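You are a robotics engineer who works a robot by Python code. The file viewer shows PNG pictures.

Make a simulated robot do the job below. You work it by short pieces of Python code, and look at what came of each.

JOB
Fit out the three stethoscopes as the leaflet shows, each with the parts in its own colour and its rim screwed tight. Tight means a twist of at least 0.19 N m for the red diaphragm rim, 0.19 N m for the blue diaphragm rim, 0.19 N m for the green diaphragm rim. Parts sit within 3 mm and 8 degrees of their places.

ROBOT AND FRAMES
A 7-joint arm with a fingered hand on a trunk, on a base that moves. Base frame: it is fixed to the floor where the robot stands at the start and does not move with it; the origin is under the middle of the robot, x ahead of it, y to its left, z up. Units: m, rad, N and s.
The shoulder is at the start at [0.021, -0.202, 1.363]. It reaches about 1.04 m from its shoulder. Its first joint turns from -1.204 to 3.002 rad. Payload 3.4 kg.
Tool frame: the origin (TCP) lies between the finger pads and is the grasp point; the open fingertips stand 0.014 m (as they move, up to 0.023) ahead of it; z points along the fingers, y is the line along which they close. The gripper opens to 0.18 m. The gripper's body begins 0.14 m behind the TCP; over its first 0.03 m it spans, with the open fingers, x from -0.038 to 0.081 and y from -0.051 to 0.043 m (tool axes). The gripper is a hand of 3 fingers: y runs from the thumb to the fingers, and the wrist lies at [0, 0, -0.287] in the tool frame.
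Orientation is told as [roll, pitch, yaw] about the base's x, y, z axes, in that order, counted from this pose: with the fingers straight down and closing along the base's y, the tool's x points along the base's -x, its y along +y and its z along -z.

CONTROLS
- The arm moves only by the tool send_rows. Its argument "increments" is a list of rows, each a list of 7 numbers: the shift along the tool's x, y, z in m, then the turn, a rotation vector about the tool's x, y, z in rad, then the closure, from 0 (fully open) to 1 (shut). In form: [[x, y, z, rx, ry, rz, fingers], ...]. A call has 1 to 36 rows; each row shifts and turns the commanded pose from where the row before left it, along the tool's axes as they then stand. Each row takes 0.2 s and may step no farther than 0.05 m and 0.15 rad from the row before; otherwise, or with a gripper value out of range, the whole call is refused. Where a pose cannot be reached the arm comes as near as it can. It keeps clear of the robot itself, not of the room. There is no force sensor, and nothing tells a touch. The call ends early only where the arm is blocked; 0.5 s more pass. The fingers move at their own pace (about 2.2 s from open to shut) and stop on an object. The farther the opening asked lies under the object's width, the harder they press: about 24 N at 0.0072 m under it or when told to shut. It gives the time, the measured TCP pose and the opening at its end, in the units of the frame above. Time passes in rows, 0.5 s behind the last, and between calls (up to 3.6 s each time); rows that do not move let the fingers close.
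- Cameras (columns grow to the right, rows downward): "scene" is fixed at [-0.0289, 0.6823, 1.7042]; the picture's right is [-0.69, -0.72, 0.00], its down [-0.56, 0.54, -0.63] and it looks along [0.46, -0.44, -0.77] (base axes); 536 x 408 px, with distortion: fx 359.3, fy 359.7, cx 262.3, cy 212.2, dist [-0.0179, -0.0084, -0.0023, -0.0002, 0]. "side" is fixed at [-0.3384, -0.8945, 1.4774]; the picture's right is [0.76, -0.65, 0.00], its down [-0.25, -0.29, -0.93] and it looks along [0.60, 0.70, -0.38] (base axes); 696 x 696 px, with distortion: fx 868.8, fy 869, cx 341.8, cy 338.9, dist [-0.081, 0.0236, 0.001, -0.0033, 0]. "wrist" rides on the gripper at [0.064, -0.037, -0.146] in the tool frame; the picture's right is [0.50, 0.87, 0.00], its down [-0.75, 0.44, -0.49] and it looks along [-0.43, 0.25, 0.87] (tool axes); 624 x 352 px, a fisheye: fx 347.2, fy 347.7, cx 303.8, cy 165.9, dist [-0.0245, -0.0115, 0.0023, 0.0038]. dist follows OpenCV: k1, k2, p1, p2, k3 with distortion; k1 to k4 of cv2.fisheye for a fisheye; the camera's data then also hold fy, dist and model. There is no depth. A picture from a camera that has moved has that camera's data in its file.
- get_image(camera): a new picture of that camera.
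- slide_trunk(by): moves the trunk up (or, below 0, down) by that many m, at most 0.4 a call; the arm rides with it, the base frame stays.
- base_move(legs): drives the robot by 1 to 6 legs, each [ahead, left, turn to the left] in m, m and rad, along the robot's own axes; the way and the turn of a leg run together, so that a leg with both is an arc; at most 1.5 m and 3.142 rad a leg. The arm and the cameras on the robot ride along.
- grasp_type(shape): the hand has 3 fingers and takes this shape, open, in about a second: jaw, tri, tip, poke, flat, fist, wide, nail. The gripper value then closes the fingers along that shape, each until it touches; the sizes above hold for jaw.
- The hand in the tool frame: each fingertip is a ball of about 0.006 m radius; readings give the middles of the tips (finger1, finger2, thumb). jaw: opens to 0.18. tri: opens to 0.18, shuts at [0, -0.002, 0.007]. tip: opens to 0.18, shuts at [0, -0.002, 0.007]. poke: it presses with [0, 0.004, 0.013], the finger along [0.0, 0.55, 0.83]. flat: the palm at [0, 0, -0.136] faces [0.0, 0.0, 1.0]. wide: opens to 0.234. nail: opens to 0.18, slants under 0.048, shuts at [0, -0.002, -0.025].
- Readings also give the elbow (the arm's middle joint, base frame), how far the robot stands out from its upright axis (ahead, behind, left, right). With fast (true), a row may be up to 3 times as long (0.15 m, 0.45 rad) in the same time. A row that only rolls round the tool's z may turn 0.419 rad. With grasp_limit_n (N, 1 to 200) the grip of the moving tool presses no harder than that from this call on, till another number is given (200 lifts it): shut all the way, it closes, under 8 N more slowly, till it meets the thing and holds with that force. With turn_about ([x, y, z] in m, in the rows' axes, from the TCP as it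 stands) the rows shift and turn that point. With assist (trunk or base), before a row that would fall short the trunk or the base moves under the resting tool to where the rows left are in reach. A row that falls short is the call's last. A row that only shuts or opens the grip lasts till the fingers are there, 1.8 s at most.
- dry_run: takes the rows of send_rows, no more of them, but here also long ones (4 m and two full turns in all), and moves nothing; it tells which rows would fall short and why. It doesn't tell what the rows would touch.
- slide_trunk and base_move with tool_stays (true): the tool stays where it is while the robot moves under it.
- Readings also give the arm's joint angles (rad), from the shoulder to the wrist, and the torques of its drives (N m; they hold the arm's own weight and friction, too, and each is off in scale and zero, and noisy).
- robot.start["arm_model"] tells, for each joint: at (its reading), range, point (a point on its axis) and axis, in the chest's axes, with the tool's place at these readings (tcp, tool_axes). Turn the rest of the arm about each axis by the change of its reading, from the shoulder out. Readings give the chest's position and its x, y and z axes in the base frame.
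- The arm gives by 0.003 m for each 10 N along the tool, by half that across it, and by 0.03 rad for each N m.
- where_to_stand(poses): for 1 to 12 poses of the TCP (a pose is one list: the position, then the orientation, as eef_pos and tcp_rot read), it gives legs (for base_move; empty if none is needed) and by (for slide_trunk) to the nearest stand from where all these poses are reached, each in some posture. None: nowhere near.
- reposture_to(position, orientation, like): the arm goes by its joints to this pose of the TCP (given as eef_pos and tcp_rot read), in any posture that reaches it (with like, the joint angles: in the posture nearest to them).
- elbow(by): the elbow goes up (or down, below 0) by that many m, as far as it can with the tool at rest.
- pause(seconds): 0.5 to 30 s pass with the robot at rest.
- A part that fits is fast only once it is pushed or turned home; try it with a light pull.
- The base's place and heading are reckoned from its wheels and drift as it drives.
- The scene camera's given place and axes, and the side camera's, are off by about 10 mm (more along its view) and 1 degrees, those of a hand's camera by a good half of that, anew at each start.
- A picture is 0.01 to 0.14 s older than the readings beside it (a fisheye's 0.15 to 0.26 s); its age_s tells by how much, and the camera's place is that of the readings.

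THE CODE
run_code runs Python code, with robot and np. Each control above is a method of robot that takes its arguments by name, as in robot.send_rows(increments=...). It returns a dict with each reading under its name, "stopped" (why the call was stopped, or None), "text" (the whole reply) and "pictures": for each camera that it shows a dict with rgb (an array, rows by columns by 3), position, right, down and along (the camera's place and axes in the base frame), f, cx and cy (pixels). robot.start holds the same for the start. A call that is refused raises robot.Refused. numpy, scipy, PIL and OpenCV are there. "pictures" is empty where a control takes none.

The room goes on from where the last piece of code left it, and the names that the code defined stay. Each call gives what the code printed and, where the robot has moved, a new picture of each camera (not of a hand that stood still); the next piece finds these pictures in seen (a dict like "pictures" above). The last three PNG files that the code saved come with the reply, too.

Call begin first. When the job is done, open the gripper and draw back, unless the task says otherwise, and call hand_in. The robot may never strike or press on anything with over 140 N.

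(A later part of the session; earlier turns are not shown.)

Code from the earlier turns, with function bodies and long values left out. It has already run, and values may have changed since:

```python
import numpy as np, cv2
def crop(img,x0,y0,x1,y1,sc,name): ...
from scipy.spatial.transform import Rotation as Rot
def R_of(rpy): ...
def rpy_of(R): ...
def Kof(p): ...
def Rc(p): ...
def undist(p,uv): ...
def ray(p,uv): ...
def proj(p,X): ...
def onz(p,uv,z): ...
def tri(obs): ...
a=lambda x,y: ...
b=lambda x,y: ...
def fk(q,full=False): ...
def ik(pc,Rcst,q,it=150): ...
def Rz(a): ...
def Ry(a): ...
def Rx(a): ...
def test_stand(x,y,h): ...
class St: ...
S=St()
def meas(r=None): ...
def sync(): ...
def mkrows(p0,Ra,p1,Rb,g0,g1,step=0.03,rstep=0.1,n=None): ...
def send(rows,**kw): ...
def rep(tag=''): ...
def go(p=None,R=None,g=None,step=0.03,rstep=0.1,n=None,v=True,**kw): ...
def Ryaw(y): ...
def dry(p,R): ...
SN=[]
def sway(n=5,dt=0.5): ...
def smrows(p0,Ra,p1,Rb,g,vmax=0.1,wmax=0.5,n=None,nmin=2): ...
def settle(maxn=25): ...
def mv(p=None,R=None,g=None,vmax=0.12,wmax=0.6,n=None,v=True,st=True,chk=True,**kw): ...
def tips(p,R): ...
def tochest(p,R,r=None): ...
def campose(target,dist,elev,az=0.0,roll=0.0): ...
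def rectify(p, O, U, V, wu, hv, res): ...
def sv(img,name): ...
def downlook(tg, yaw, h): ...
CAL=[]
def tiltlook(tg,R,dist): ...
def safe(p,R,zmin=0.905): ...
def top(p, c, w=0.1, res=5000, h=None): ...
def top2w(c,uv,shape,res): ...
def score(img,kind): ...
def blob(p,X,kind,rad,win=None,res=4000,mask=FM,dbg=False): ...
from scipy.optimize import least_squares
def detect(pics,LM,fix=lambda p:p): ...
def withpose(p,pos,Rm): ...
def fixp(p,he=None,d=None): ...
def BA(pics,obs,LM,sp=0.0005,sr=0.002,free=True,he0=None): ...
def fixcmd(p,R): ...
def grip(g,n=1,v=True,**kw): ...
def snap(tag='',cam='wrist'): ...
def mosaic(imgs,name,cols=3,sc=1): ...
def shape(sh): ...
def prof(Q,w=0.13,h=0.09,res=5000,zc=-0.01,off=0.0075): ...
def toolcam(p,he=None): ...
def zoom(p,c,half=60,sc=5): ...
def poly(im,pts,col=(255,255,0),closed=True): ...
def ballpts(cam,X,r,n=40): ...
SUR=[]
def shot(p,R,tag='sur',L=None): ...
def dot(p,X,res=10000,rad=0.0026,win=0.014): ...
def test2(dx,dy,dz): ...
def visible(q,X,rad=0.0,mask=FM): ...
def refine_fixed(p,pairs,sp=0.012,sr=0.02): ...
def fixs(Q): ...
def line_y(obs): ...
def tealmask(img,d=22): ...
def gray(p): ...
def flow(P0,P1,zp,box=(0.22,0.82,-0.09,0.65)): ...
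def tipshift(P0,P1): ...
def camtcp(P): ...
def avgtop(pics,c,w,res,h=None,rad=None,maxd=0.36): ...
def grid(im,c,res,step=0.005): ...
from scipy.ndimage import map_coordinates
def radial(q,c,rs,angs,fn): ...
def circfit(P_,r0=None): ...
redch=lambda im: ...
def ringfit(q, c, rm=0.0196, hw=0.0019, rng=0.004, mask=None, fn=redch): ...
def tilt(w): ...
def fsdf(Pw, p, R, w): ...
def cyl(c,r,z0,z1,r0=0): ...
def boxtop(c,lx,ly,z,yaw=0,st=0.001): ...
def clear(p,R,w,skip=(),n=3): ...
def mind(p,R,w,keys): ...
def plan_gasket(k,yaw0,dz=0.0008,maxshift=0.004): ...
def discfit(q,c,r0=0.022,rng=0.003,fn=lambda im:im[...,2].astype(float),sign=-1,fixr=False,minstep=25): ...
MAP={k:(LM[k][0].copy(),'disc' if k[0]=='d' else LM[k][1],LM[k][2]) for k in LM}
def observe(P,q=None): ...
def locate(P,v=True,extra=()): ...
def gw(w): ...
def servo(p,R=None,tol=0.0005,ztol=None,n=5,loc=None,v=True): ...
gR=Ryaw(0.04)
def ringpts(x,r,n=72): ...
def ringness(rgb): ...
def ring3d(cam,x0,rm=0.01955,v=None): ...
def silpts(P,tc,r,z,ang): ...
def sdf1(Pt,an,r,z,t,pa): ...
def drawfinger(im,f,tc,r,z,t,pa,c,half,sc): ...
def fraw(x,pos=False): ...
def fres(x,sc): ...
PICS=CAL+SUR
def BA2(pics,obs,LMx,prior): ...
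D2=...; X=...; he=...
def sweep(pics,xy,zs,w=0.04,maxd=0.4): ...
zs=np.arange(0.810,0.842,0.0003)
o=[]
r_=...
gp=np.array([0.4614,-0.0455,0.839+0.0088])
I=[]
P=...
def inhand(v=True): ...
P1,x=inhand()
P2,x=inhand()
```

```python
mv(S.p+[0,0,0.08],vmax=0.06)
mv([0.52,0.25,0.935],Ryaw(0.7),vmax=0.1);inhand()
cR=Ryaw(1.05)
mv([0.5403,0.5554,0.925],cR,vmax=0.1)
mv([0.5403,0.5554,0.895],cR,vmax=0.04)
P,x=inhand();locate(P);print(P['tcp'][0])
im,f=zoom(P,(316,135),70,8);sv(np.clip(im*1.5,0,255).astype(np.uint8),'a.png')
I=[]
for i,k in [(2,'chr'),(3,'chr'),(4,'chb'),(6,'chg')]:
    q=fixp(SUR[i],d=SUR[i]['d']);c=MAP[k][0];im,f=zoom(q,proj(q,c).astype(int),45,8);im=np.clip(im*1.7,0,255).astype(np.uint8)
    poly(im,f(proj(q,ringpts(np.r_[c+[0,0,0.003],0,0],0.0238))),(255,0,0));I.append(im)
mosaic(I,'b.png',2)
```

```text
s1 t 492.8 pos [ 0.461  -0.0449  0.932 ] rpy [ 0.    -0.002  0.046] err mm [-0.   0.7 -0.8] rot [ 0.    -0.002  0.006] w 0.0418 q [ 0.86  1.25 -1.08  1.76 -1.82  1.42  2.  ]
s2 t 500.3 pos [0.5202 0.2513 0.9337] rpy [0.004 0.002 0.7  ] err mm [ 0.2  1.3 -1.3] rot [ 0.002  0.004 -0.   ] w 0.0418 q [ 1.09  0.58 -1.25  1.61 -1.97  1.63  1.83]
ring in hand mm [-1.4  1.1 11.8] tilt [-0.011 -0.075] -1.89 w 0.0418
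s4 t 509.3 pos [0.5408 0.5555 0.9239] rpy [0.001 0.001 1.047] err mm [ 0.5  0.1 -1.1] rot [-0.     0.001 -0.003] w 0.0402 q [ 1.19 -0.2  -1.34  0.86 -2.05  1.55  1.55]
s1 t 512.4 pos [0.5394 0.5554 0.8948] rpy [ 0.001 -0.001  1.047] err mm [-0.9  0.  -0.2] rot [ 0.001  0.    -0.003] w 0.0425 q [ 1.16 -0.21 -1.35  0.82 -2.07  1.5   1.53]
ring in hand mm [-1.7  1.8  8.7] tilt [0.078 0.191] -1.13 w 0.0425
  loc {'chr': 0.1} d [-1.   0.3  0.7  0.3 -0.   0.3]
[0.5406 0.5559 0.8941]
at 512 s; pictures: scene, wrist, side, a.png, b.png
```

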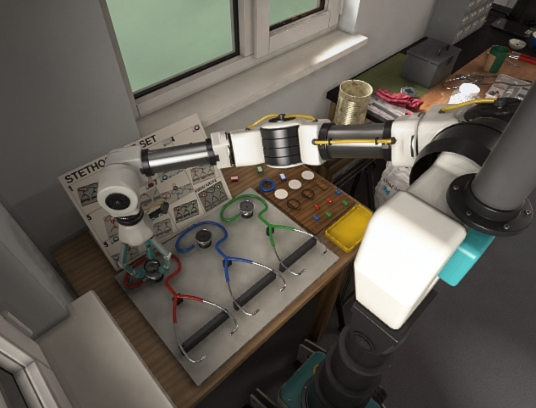

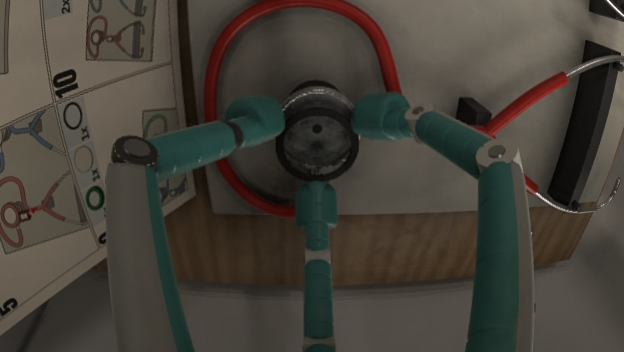

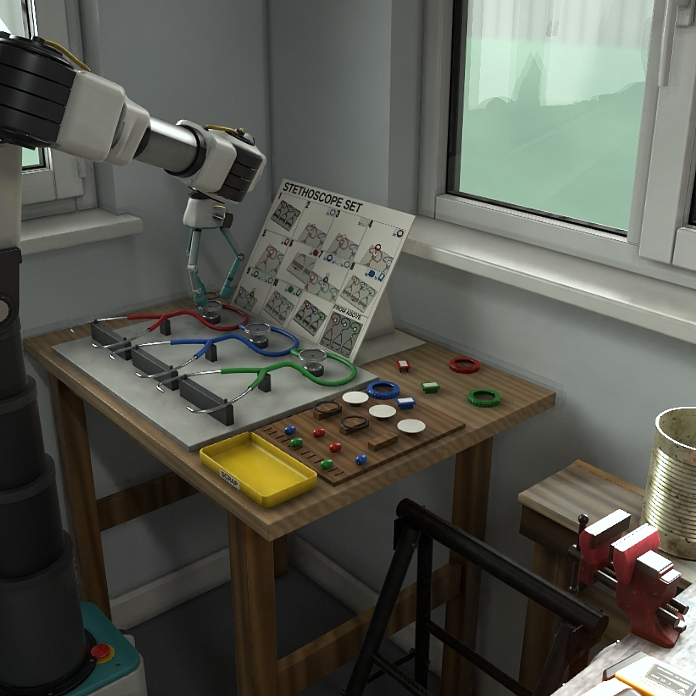

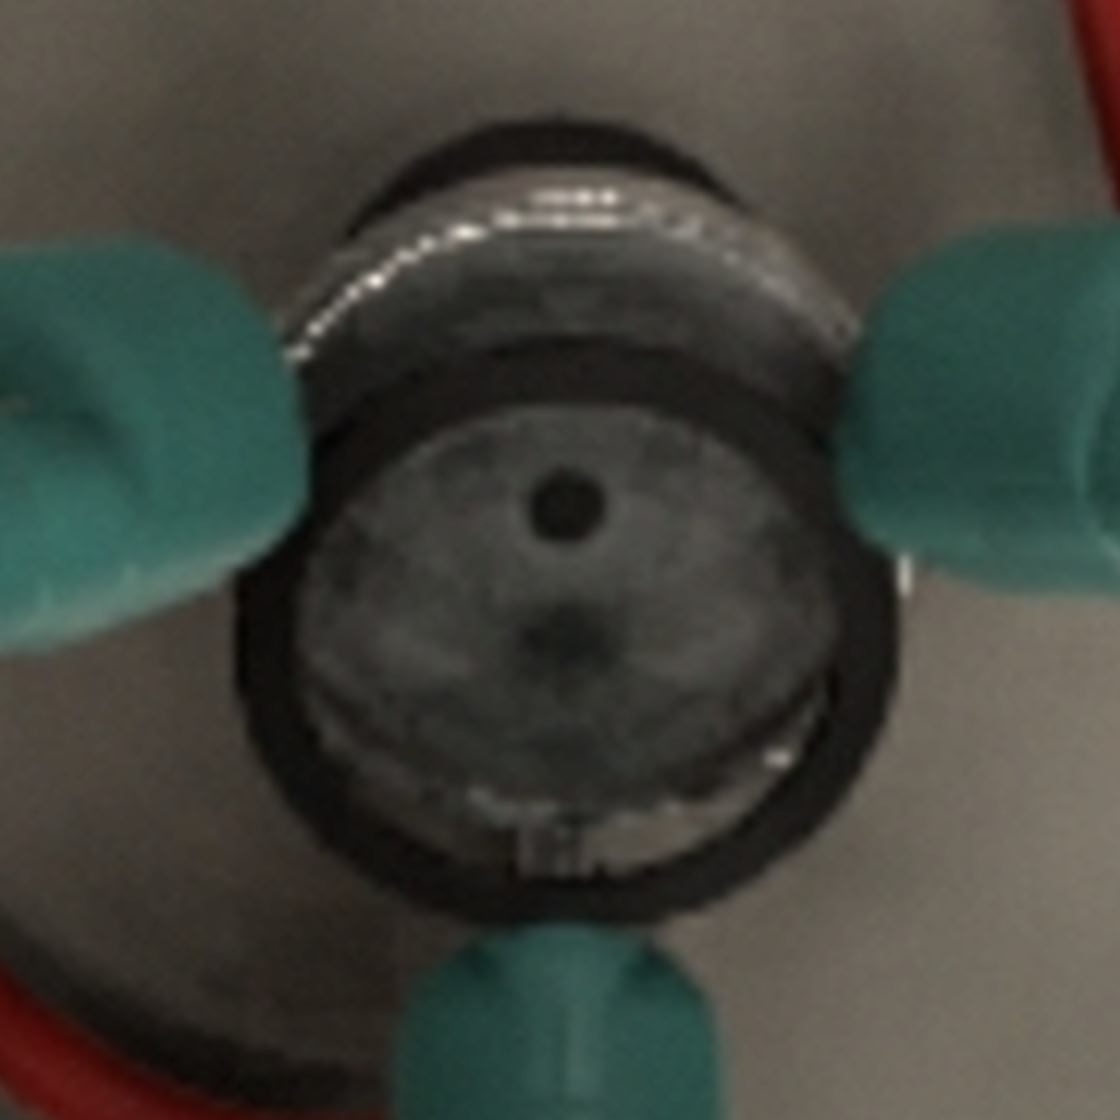

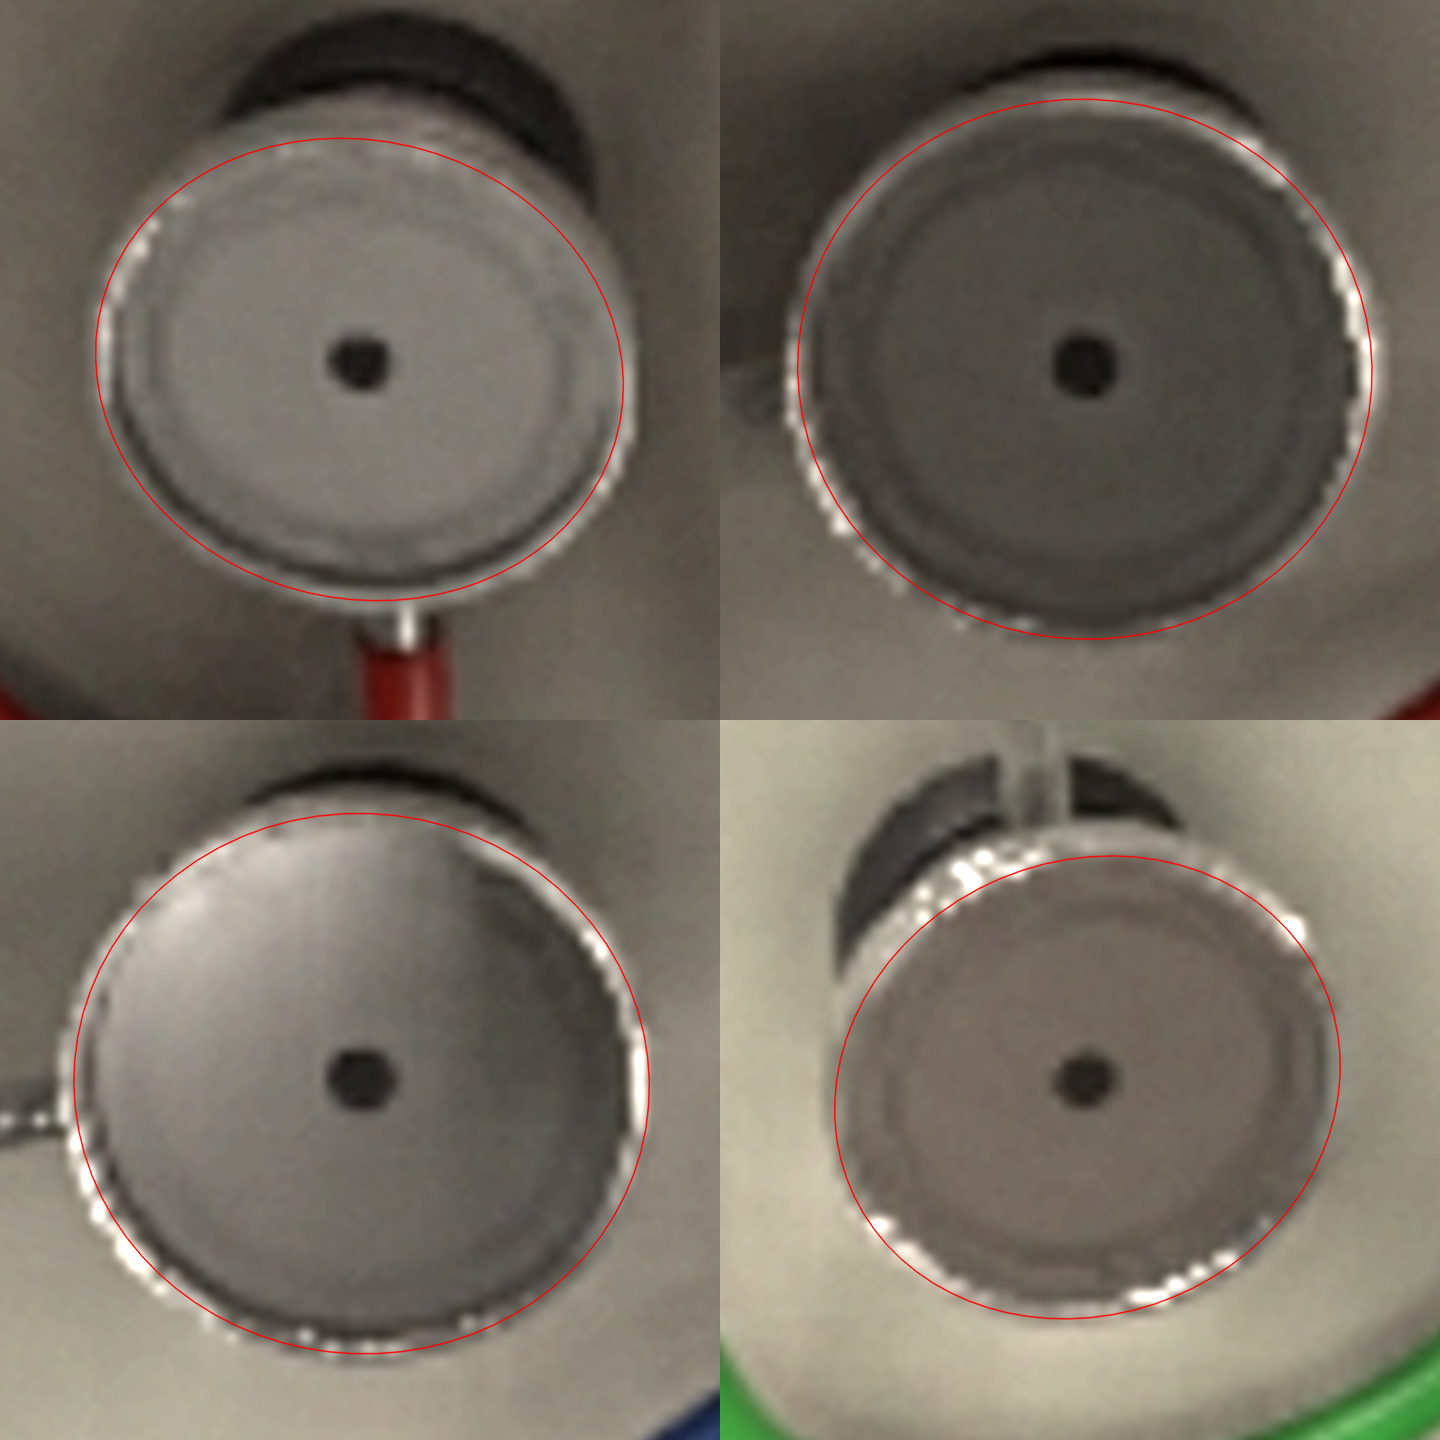

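```python
held=np.array([-0.0003,0.0001,0.009])
c=MAP['chr'][0]
mv(S.p-[0,0,0.011],vmax=0.02)
tp=c-cR@held*[1,1,0];tp[2]=0.8825
P=servo(tp,cR,tol=0.0004,ztol=0.0008,n=8);locate(P);print(P['last']['eef_pos'],camtcp(P)[0])
def showcup(P,c,name='a.png',gain=1.6):
    im,f=zoom(P,(316,140),60,9);im=np.clip(im*gain,0,255).astype(np.uint8)
    poly(im,f(proj(P['q'],ringpts(np.r_[c+[0,0,0.003],0,0],0.0238))),(255,0,0));sv(im,name)
showcup(P,c)
```

```text
s8 t 520.1 pos [0.5399 0.5573 0.883 ] rpy [0.001 0.002 1.046] err mm [-0.4  1.9 -1. ] rot [-0.001  0.002 -0.004] w 0.0417 q [ 1.15 -0.22 -1.36  0.79 -2.08  1.48  1.52]
  servo err mm [-1.01 -1.69 -0.58] mrad [ 1.2 -0.8  4.1]
  servo err mm [-0.01  0.14 -0.28] mrad [ 1.4 -1.1  3.5]
  loc {'chr': 0.1} d [-0.5 -0.6 -0.4  0.   0.4 -0.2]
[0.5407, 0.5552, 0.8826] [0.5407 0.5556 0.8832]
at 522 s; pictures: scene, wrist, side, a.png
```

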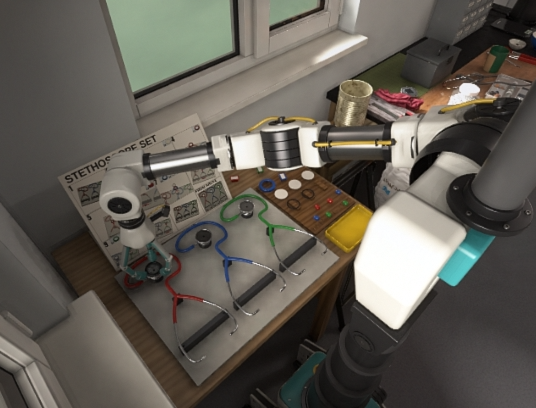

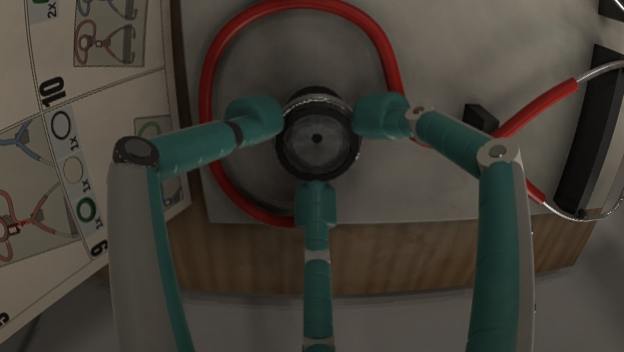

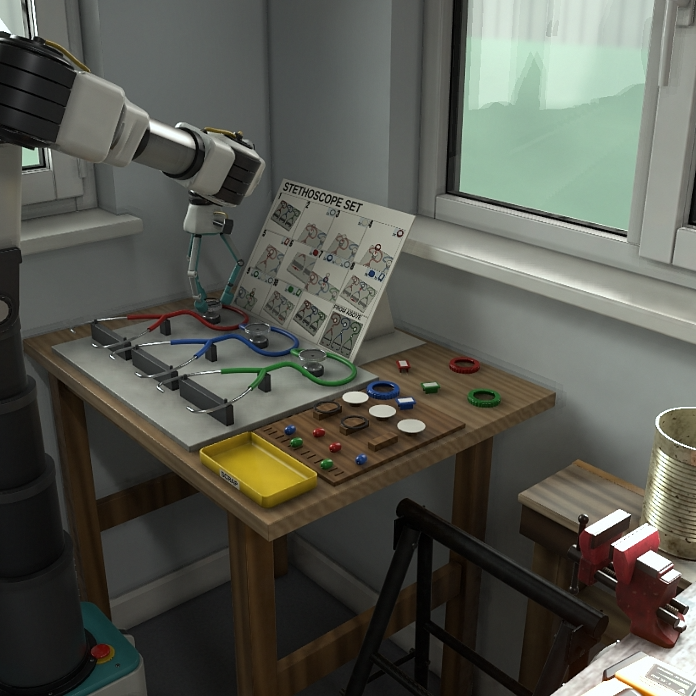

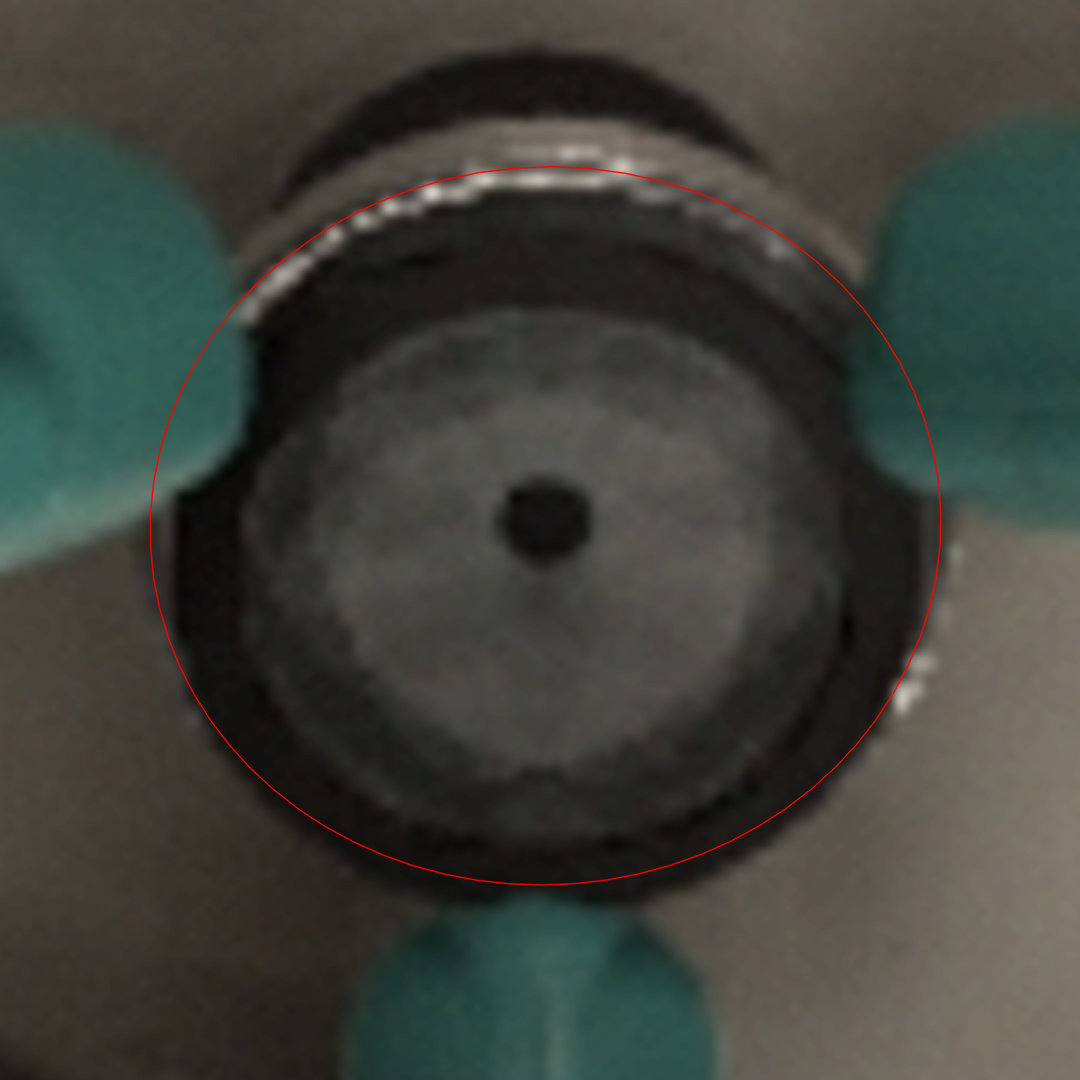

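```python
mv(S.p-[0,0,0.0018],n=3);tp[2]=0.8808
P=servo(tp,cR,tol=0.0004,ztol=0.0008,n=6);print(S.r['gripper_width'],S.r['joint torques'])
e=tp-P['tcp'][0];assert np.linalg.norm(e[:2])<0.0006
grip(gw(0.056),2)
P=snap();locate(P);showcup(P,c)
```

```text
s3 t 526.6 pos [0.5402 0.5538 0.8813] rpy [ 0.002 -0.002  1.046] err mm [ 0.8 -0.1 -0.4] rot [ 0.003  0.001 -0.004] w 0.0423 q [ 1.14 -0.21 -1.36  0.81 -2.08  1.48  1.52]
  servo err mm [-0.01  1.38 -1.29] mrad [-1.5 -1.8  3.4]
  servo err mm [ 0.17 -0.18  0.41] mrad [-2.  -0.5  4.3]
0.0424 [21.01, -5.03, 5.71, 2.98, 0.35, 0.15, 0.01]
g 0.6888888888888889 w 0.0565 [[0.0292, 0.0169, 0.0072], [-0.0302, 0.0169, 0.0074], [0.0004, -0.034, 0.0069]]
  loc {'chr': 0.0} d [-1.  -0.1 -0.1 -0.4  0.2  0.3]
at 531 s; pictures: scene, wrist, side, a.png
```

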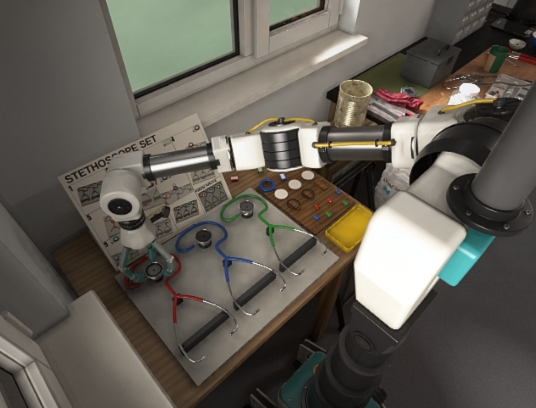

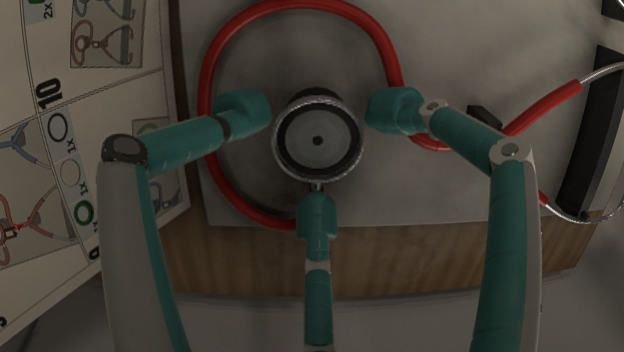

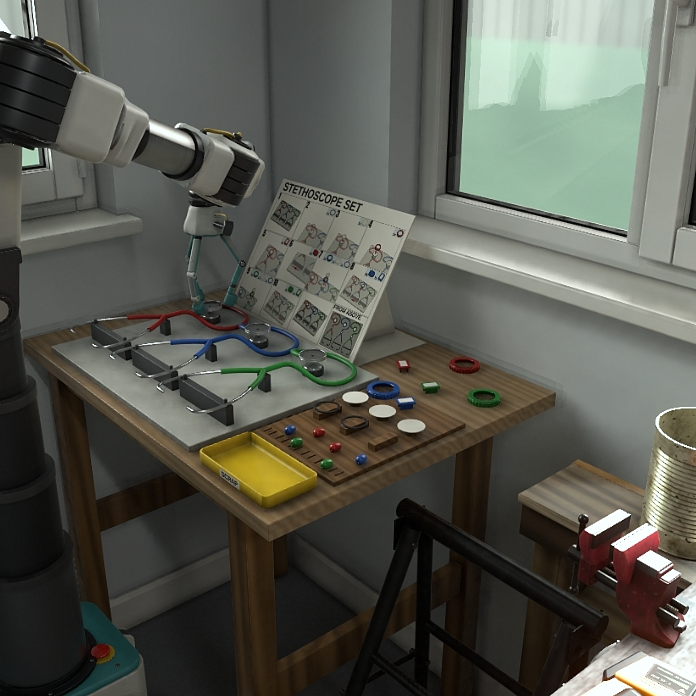

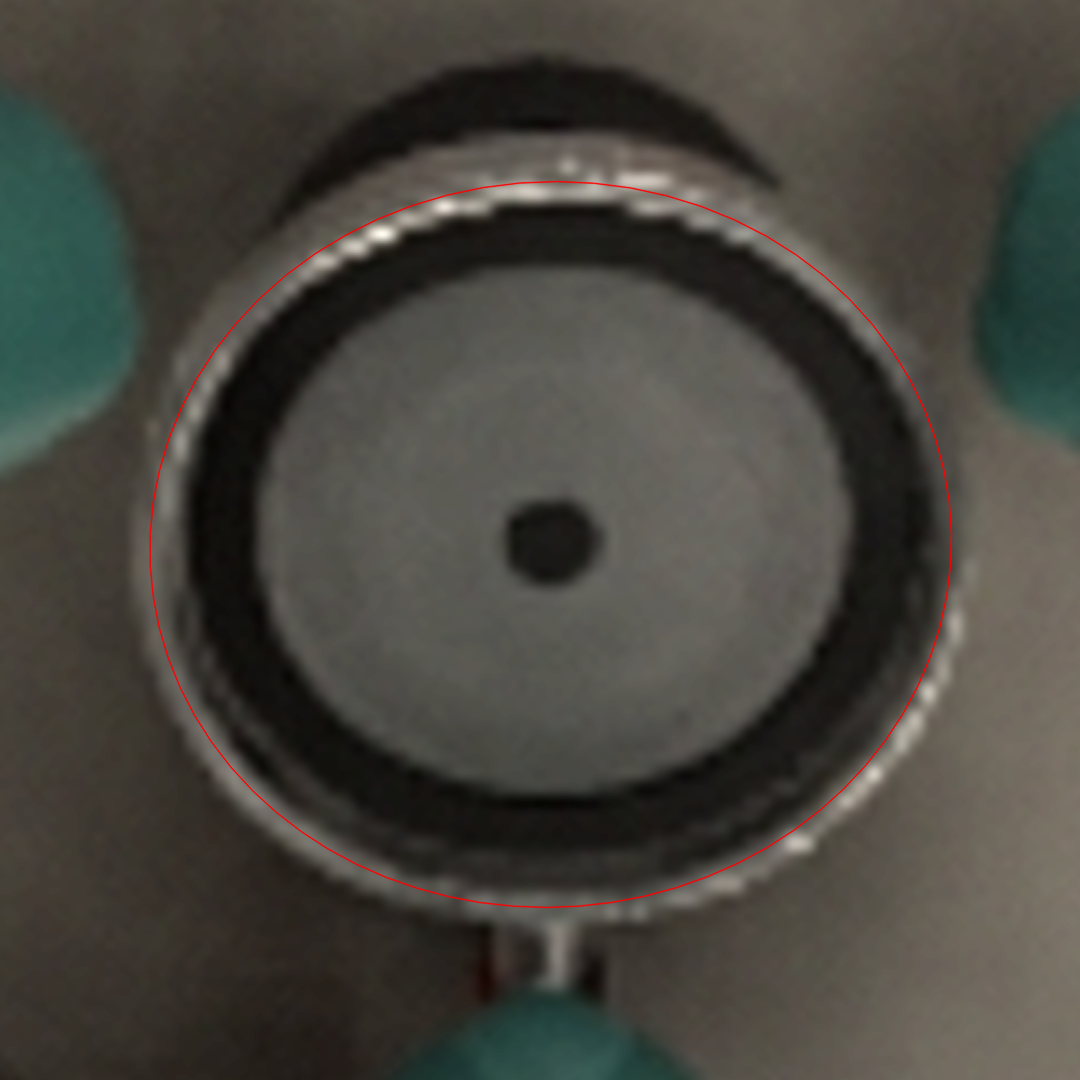

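```python
mv(S.p+[0,0,0.03],vmax=0.05)
mv([0.535,0.55,0.92],Ryaw(2.3));P=snap();locate(P);Pk=P
o=[(SN[-2]['q'],dot(SN[-2]['q'],c,win=0.008)[0])]
im,f=zoom(P,proj(P['q'],c).astype(int),50,8);sv(np.clip(im*1.6,0,255).astype(np.uint8),'a.png')
mv([0.52,0.25,0.935],Ryaw(1.0))
def pickflat(c,yaw,w,zin,hover=0.016):
    gp=np.array(c,float)+[0,0,zin];gR=Ryaw(yaw)
    mv(gp+[0,0,0.07],gR);grip(gw(w),2,v=False);mv(gp+[0,0,hover],vmax=0.05,v=False)
    servo(gp+[0,0,hover],gR,tol=0.0008,ztol=0.001,n=3)
    mv(S.p-[0,0,hover],vmax=0.015,v=False);P=servo(gp,gR,tol=0.0007,ztol=0.0004,n=7);locate(P);return P
dc=MAP['d3'][0]-[0,0,0.0005]
P=pickflat(dc,-0.15,0.053,0.0083)
crop(P['rgb'],200,50,440,250,4.5,'b.png')
```

```text
s2 t 534.6 pos [0.5397 0.556  0.9094] rpy [0.    0.    1.047] err mm [ 0.3  0.9 -1.1] rot [ 0.     0.    -0.003] w 0.0565 q [ 1.18 -0.2  -1.35  0.85 -2.06  1.53  1.54]
s2 t 540.6 pos [0.5344 0.5491 0.9182] rpy [ 0.001 -0.003  2.303] err mm [-0.6 -0.9 -1.8] rot [0.002 0.003 0.003] w 0.0565 q [ 1.24 -0.17 -1.45  0.9  -1.94  1.5   0.33]
  loc {'chb': 0.4, 'chr': 0.2} d [-1.   1.2  0.3  0.1  0.4 -0.7]
s3 t 548.1 pos [0.5196 0.2517 0.933 ] rpy [ 0.002 -0.004  1.001] err mm [-0.4  1.7 -2. ] rot [ 0.004 -0.     0.001] w 0.0565 q [ 1.1   0.59 -1.27  1.61 -1.96  1.61  1.53]
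s3 t 555.3 pos [ 0.5207 -0.0479  0.9165] rpy [ 0.005  0.003 -0.146] err mm [-1.   0.9 -0.4] rot [0.005 0.002 0.004] w 0.0565 q [ 0.91  1.11 -1.07  1.53 -1.85  1.45  2.09]
  servo err mm [-0.24 -0.43  0.98] mrad [-5.8 -1.9 -2.6]
  servo err mm [-0.55 -1.09  1.09] mrad [-5.7 -0.9 -2.2]
  servo err mm [0.11 0.89 1.04] mrad [-5.8 -1.6 -2.2]
  servo err mm [-0.47  0.12 -0.06] mrad [-6.  -0.8 -1.9]
  loc {'d2': 0.1, 'd3': 0.1, 'tb': 0.2, 'tg': 0.3, 'k2': 0.4, 'chg': 0.1} d [-0.5  0.5 -0.4 -0.1  0.4  1.5]
at 574 s; pictures: scene, wrist, side, a.png, b.png
```

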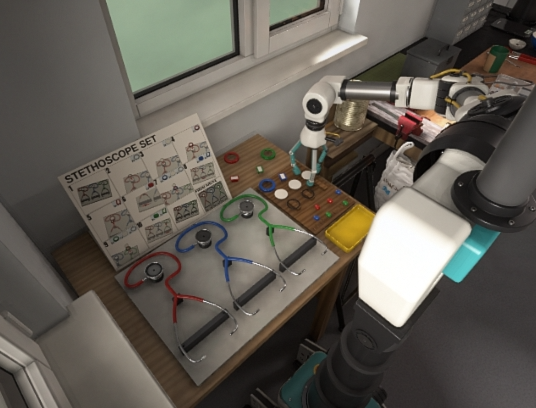

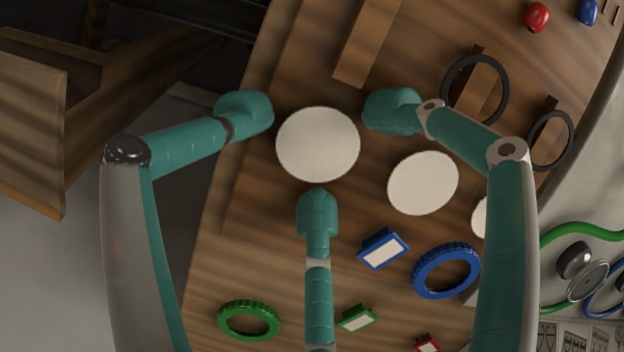

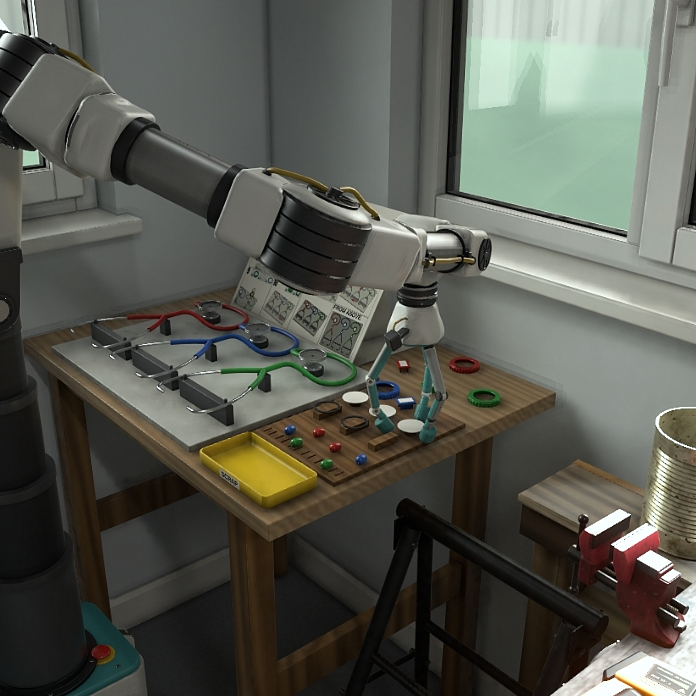

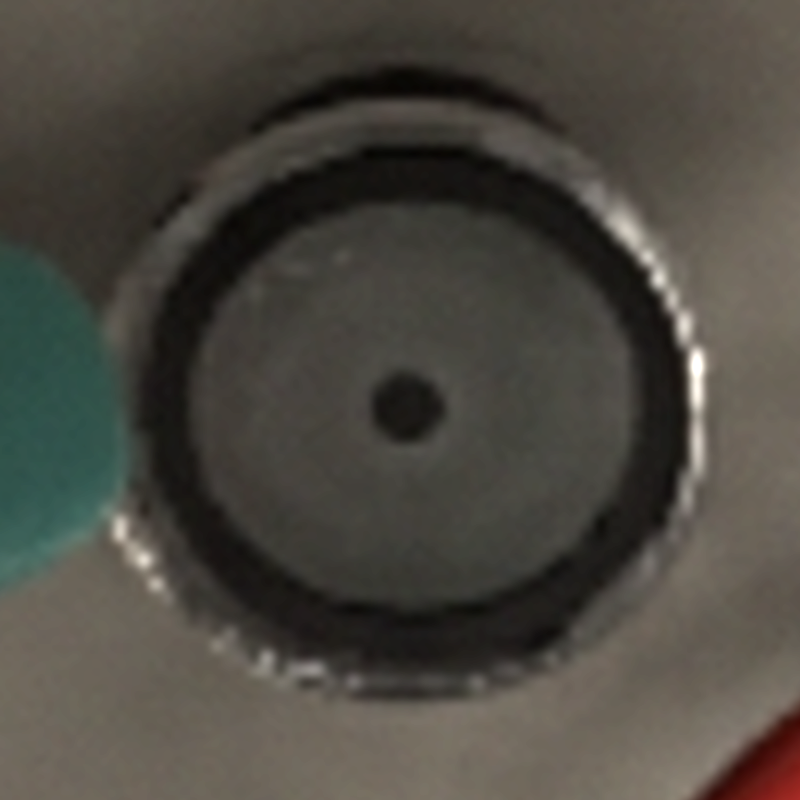

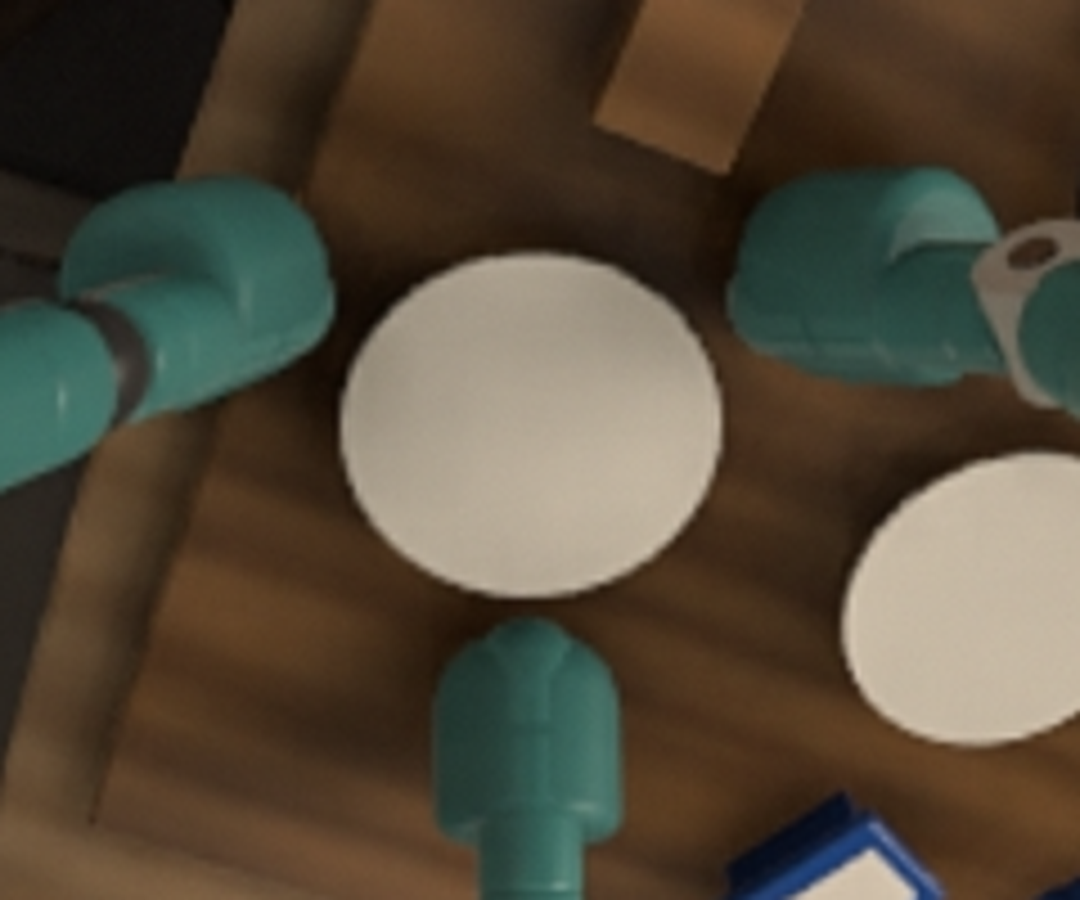

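```python
def disc3d(cam,x0,r0=0.022,fn=lambda im:im[...,0].astype(float),fixtilt=False):
    x=np.array(x0,float);img=fn(cam['rgb']);tm=tealmask(cam['rgb'],2)
    for rng in [8,3]:
        U=proj(cam,ringpts(x,r0,120));N=proj(cam,ringpts(x,r0+0.001,120))-U;N/=np.linalg.norm(N,axis=1)[:,None]
        ss=np.arange(-rng-2,rng+2,0.1);Q=U[:,None]+N[:,None]*ss[:,None];v=map_coordinates(img,[Q[...,1],Q[...,0]],order=3)
        d=np.roll(v,10,1)-np.roll(v,-10,1);d[:,np.abs(ss)>rng]=-1e9;j=d.argmax(1);E=Q[np.arange(120),j]
        ok=(tm[E[:,1].astype(int),E[:,0].astype(int)]==0)&(d.max(1)>0.35*np.percentile(d.max(1),75));E=E[ok];rays=ray(cam,E)
        def res(y):
            n_=Rot.from_rotvec([y[3],y[4],0]).as_matrix()[:,2];o=cam['position'];X=o+rays*(((y[:3]-o)@n_)/(rays@n_))[:,None]
            return np.r_[(np.linalg.norm(X-y[:3],axis=1)-r0)/0.0002,(y[3:]-np.array(x0)[3:])/(0.002 if fixtilt else 0.3)]
        o=least_squares(res,x,loss='soft_l1',x_scale=[1e-3]*3+[0.05]*2);x=o.x
    return x,int(ok.sum())
def dinhand(P=None):
    P=P or snap();x,n=disc3d(toolcam(P),[0,0,0.008,0,0]);print('disc in hand mm',np.round(x[:3]*1000,1),'tilt',np.round(x[3:],3),n,'w',P['last']['gripper_width']);return P,x
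del MAP['d3']
dinhand(P)
for w in [0.047,0.0437,0.0403]:
    grip(gw(w),2,grasp_limit_n=3);P1,x=dinhand()
if abs(x[2]-0.008)<0.002 and np.abs(x[3:]).max()<0.07:
    mv(S.p+[0,0,0.003],n=5);P2,x=dinhand()
    S.r=robot.pause(seconds=8);P2,x=dinhand()
mosaic([P1['rgb'][70:230,230:410],SN[-1]['rgb'][70:230,230:410]],'a.png',2,4)
```

```text
disc in hand mm [0.3 0.1 8.2] tilt [ 0.005 -0.002] 120 w 0.0528
g 0.7388888888888889 w 0.0487 [[0.0256, 0.0151, 0.0079], [-0.0267, 0.015, 0.0074], [0.0002, -0.029, 0.0079]]
disc in hand mm [-0.2 -0.1  8.6] tilt [ 0.002 -0.005] 120 w 0.0487
g 0.7572222222222222 w 0.0427 [[0.0229, 0.0135, 0.0071], [-0.0224, 0.0131, 0.0067], [-0.0001, -0.0262, 0.0071]]
disc in hand mm [-0.1 -2.4  5.5] tilt [0.24  0.011] 110 w 0.0427
g 0.7761111111111111 w 0.0405 [[0.0211, 0.0118, 0.0061], [-0.0214, 0.0127, 0.0073], [-0.0006, -0.0254, 0.0073]]
disc in hand mm [-0.3 -4.   3.4] tilt [0.337 0.024] 108 w 0.0405
at 580 s; pictures: scene, wrist, side, a.png
```

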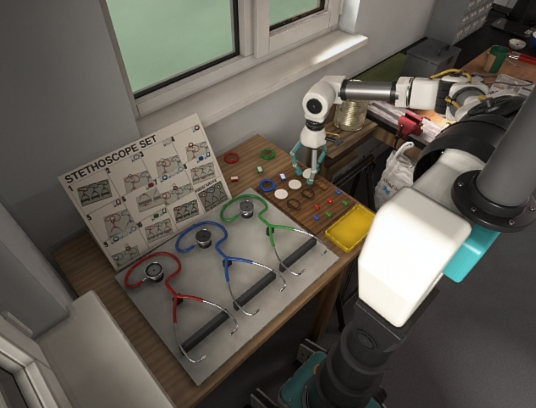

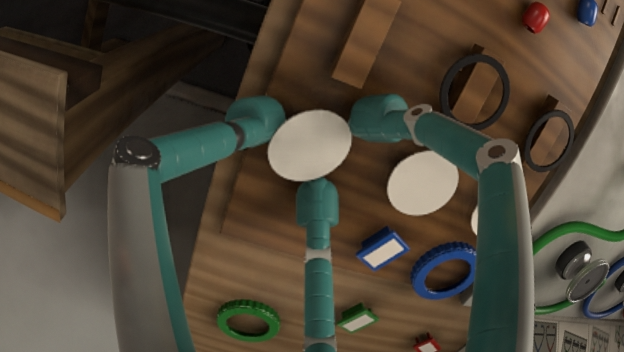

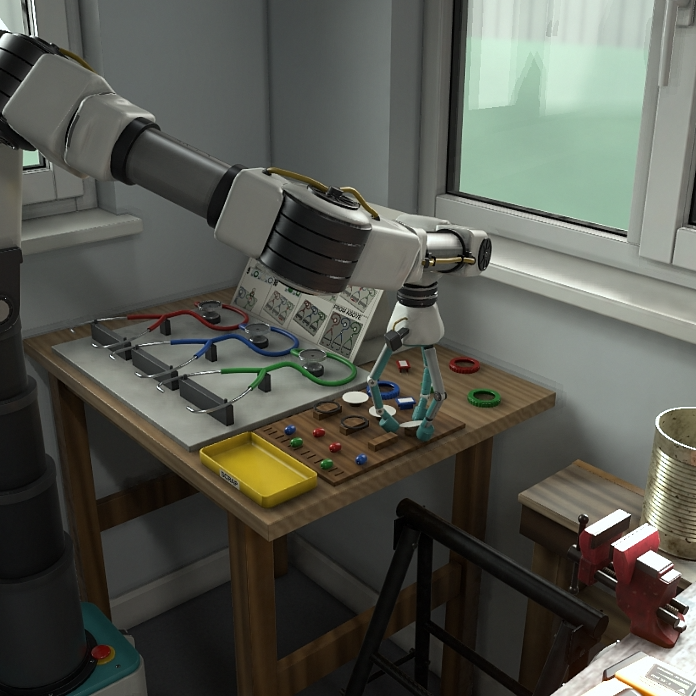

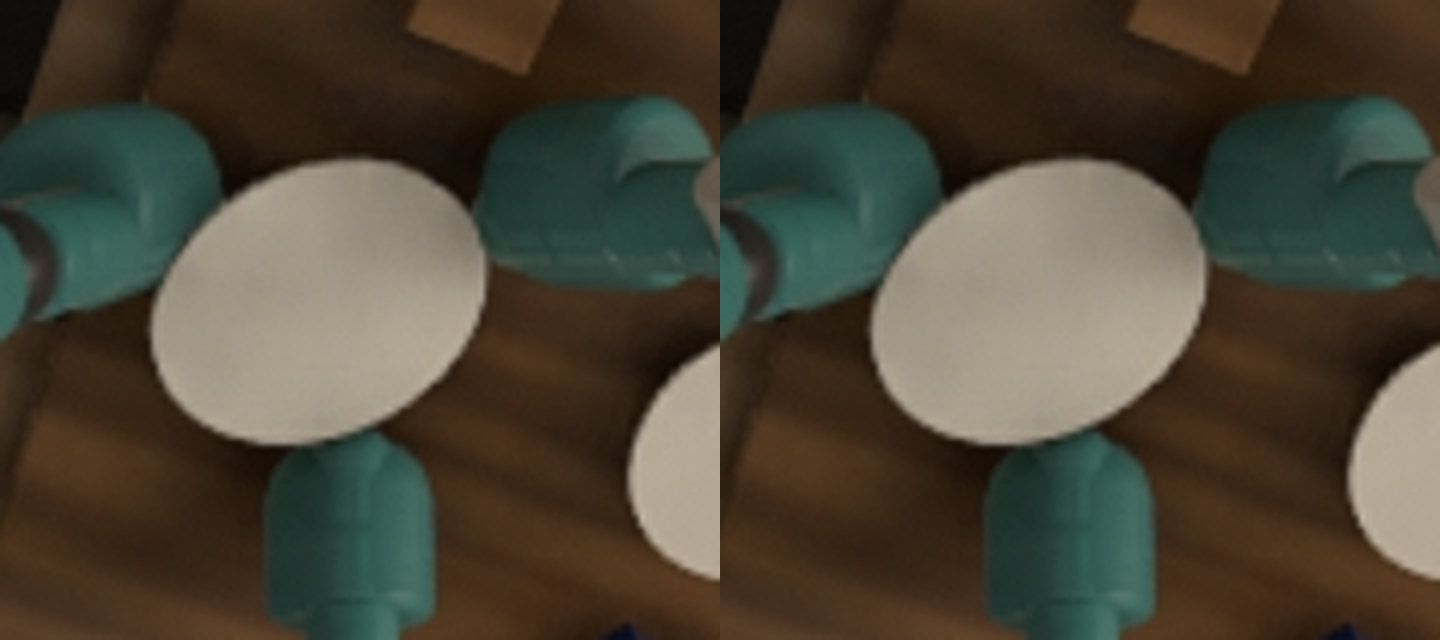

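```python
for w in [0.0436,0.0469,0.053]:
    grip(gw(w),2);P1,x=dinhand()
locate(P1);f_=discfit(P1['q'],[0.5217,-0.0488,0.8391]);print(f_)
MAP['d3']=(f_[0],'disc',0.022)
gp=np.array([0.5217,-0.0488,0.8391+0.0100]);gR=Ryaw(-0.15)
mv(S.p+[0,0,0.002],n=4);P=servo(gp,gR,tol=0.0007,ztol=0.0004,n=7);dinhand(P)
crop(P['rgb'],200,50,440,250,4.5,'a.png')
```

```text
g 0.7577777777777778 w 0.0422 [[0.0243, 0.0142, 0.0069], [-0.0234, 0.014, 0.0084], [0.0, -0.0275, 0.0061]]
disc in hand mm [-0.4 -1.5  7.3] tilt [0.107 0.   ] 112 w 0.0422
g 0.7394444444444445 w 0.0459 [[0.026, 0.0148, 0.0072], [-0.0248, 0.0145, 0.0073], [-0.0012, -0.0305, 0.0083]]
disc in hand mm [-0.4 -1.4  8.4] tilt [ 0.002 -0.008] 117 w 0.0459
g 0.7055555555555555 w 0.0521 [[0.028, 0.016, 0.0073], [-0.0281, 0.0164, 0.0078], [-0.0001, -0.0331, 0.0075]]
disc in hand mm [-0.4 -1.5  8.4] tilt [ 0.002 -0.007] 120 w 0.0521
  loc {'d2': 0.1, 'tb': 0.2, 'tg': 0.3, 'k2': 0.3, 'chg': 0.1} d [-0.5  0.3 -0.3 -0.3  0.6  1.8]
(array([ 0.5221, -0.0505,  0.8391]), np.float64(0.021987118807593655), np.float64(8.197767820671518e-05), 90)
s2 t 586.9 pos [ 0.5222 -0.0489  0.8499] rpy [ 0.005  0.003 -0.146] err mm [ 1.   0.3 -0.7] rot [0.005 0.002 0.004] w 0.0521 q [ 0.83  1.06 -1.1   1.44 -1.89  1.33  2.06]
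  servo err mm [-0.17 -0.07  0.27] mrad [-5.4 -0.8 -2.6]
disc in hand mm [-0.8 -1.6 10.4] tilt [-0.   -0.01] 120 w 0.0521
at 587 s; pictures: scene, wrist, side, a.png
```

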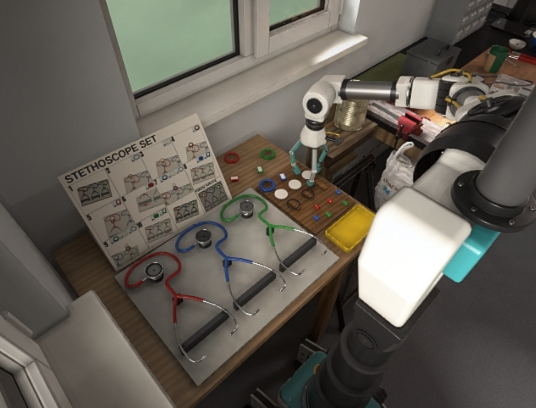

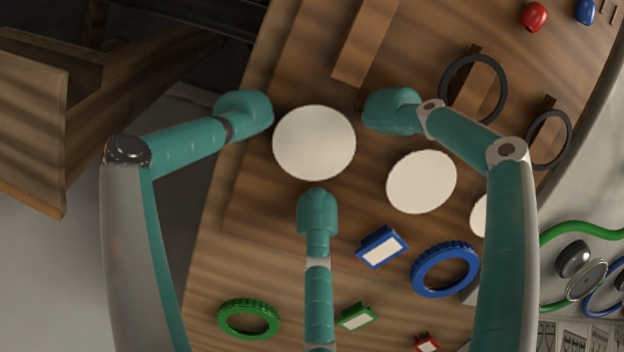

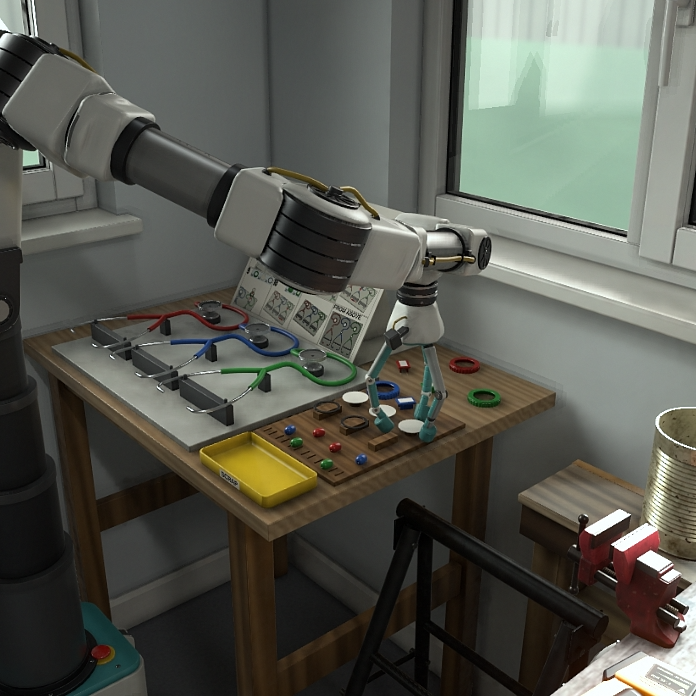

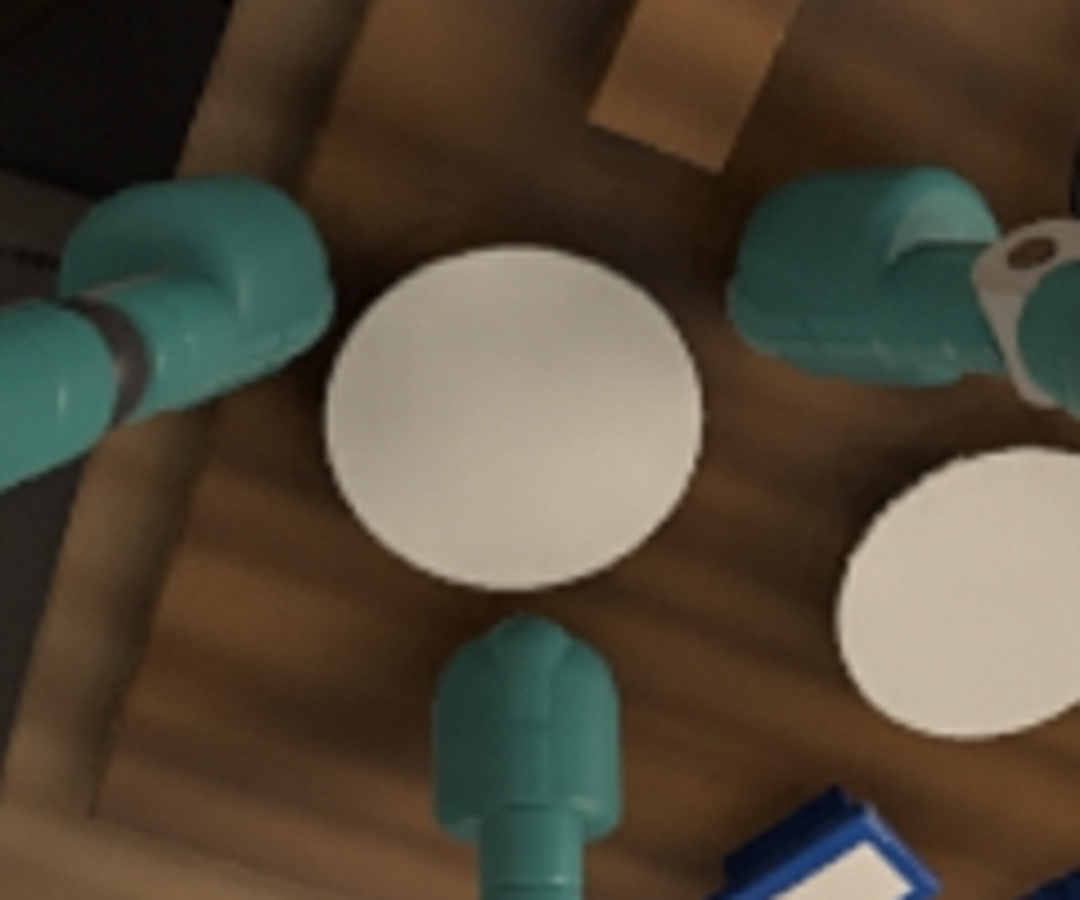

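```python
del MAP['d3']
for w in [0.0475,0.0443,0.0411]:
    grip(gw(w),2,grasp_limit_n=3);P1,x=dinhand()
    if np.abs(x[3:]).max()>0.07: break
sv(cv2.resize(P1['rgb'][70:230,230:410],None,fx=5,fy=5,interpolation=cv2.INTER_LANCZOS4),'a.png')
```

```text
g 0.7361111111111112 w 0.0454 [[0.026, 0.0158, 0.0082], [-0.0254, 0.0152, 0.0086], [0.0002, -0.0303, 0.0082]]
disc in hand mm [-0.  -0.9 10.5] tilt [ 0.001 -0.008] 120 w 0.0454
g 0.7538888888888888 w 0.0427 [[0.0251, 0.0145, 0.0079], [-0.0254, 0.0152, 0.0086], [-0.0004, -0.0286, 0.0078]]
disc in hand mm [-0.  -0.4 10.4] tilt [ 0.002 -0.01 ] 114 w 0.0427
g 0.7716666666666667 w 0.04 [[0.024, 0.0126, 0.0085], [-0.0237, 0.0138, 0.0082], [-0.0004, -0.0269, 0.0082]]
disc in hand mm [-0.7  0.4 10.4] tilt [-0.005 -0.004] 110 w 0.04
at 591 s; pictures: scene, wrist, side, a.png
```

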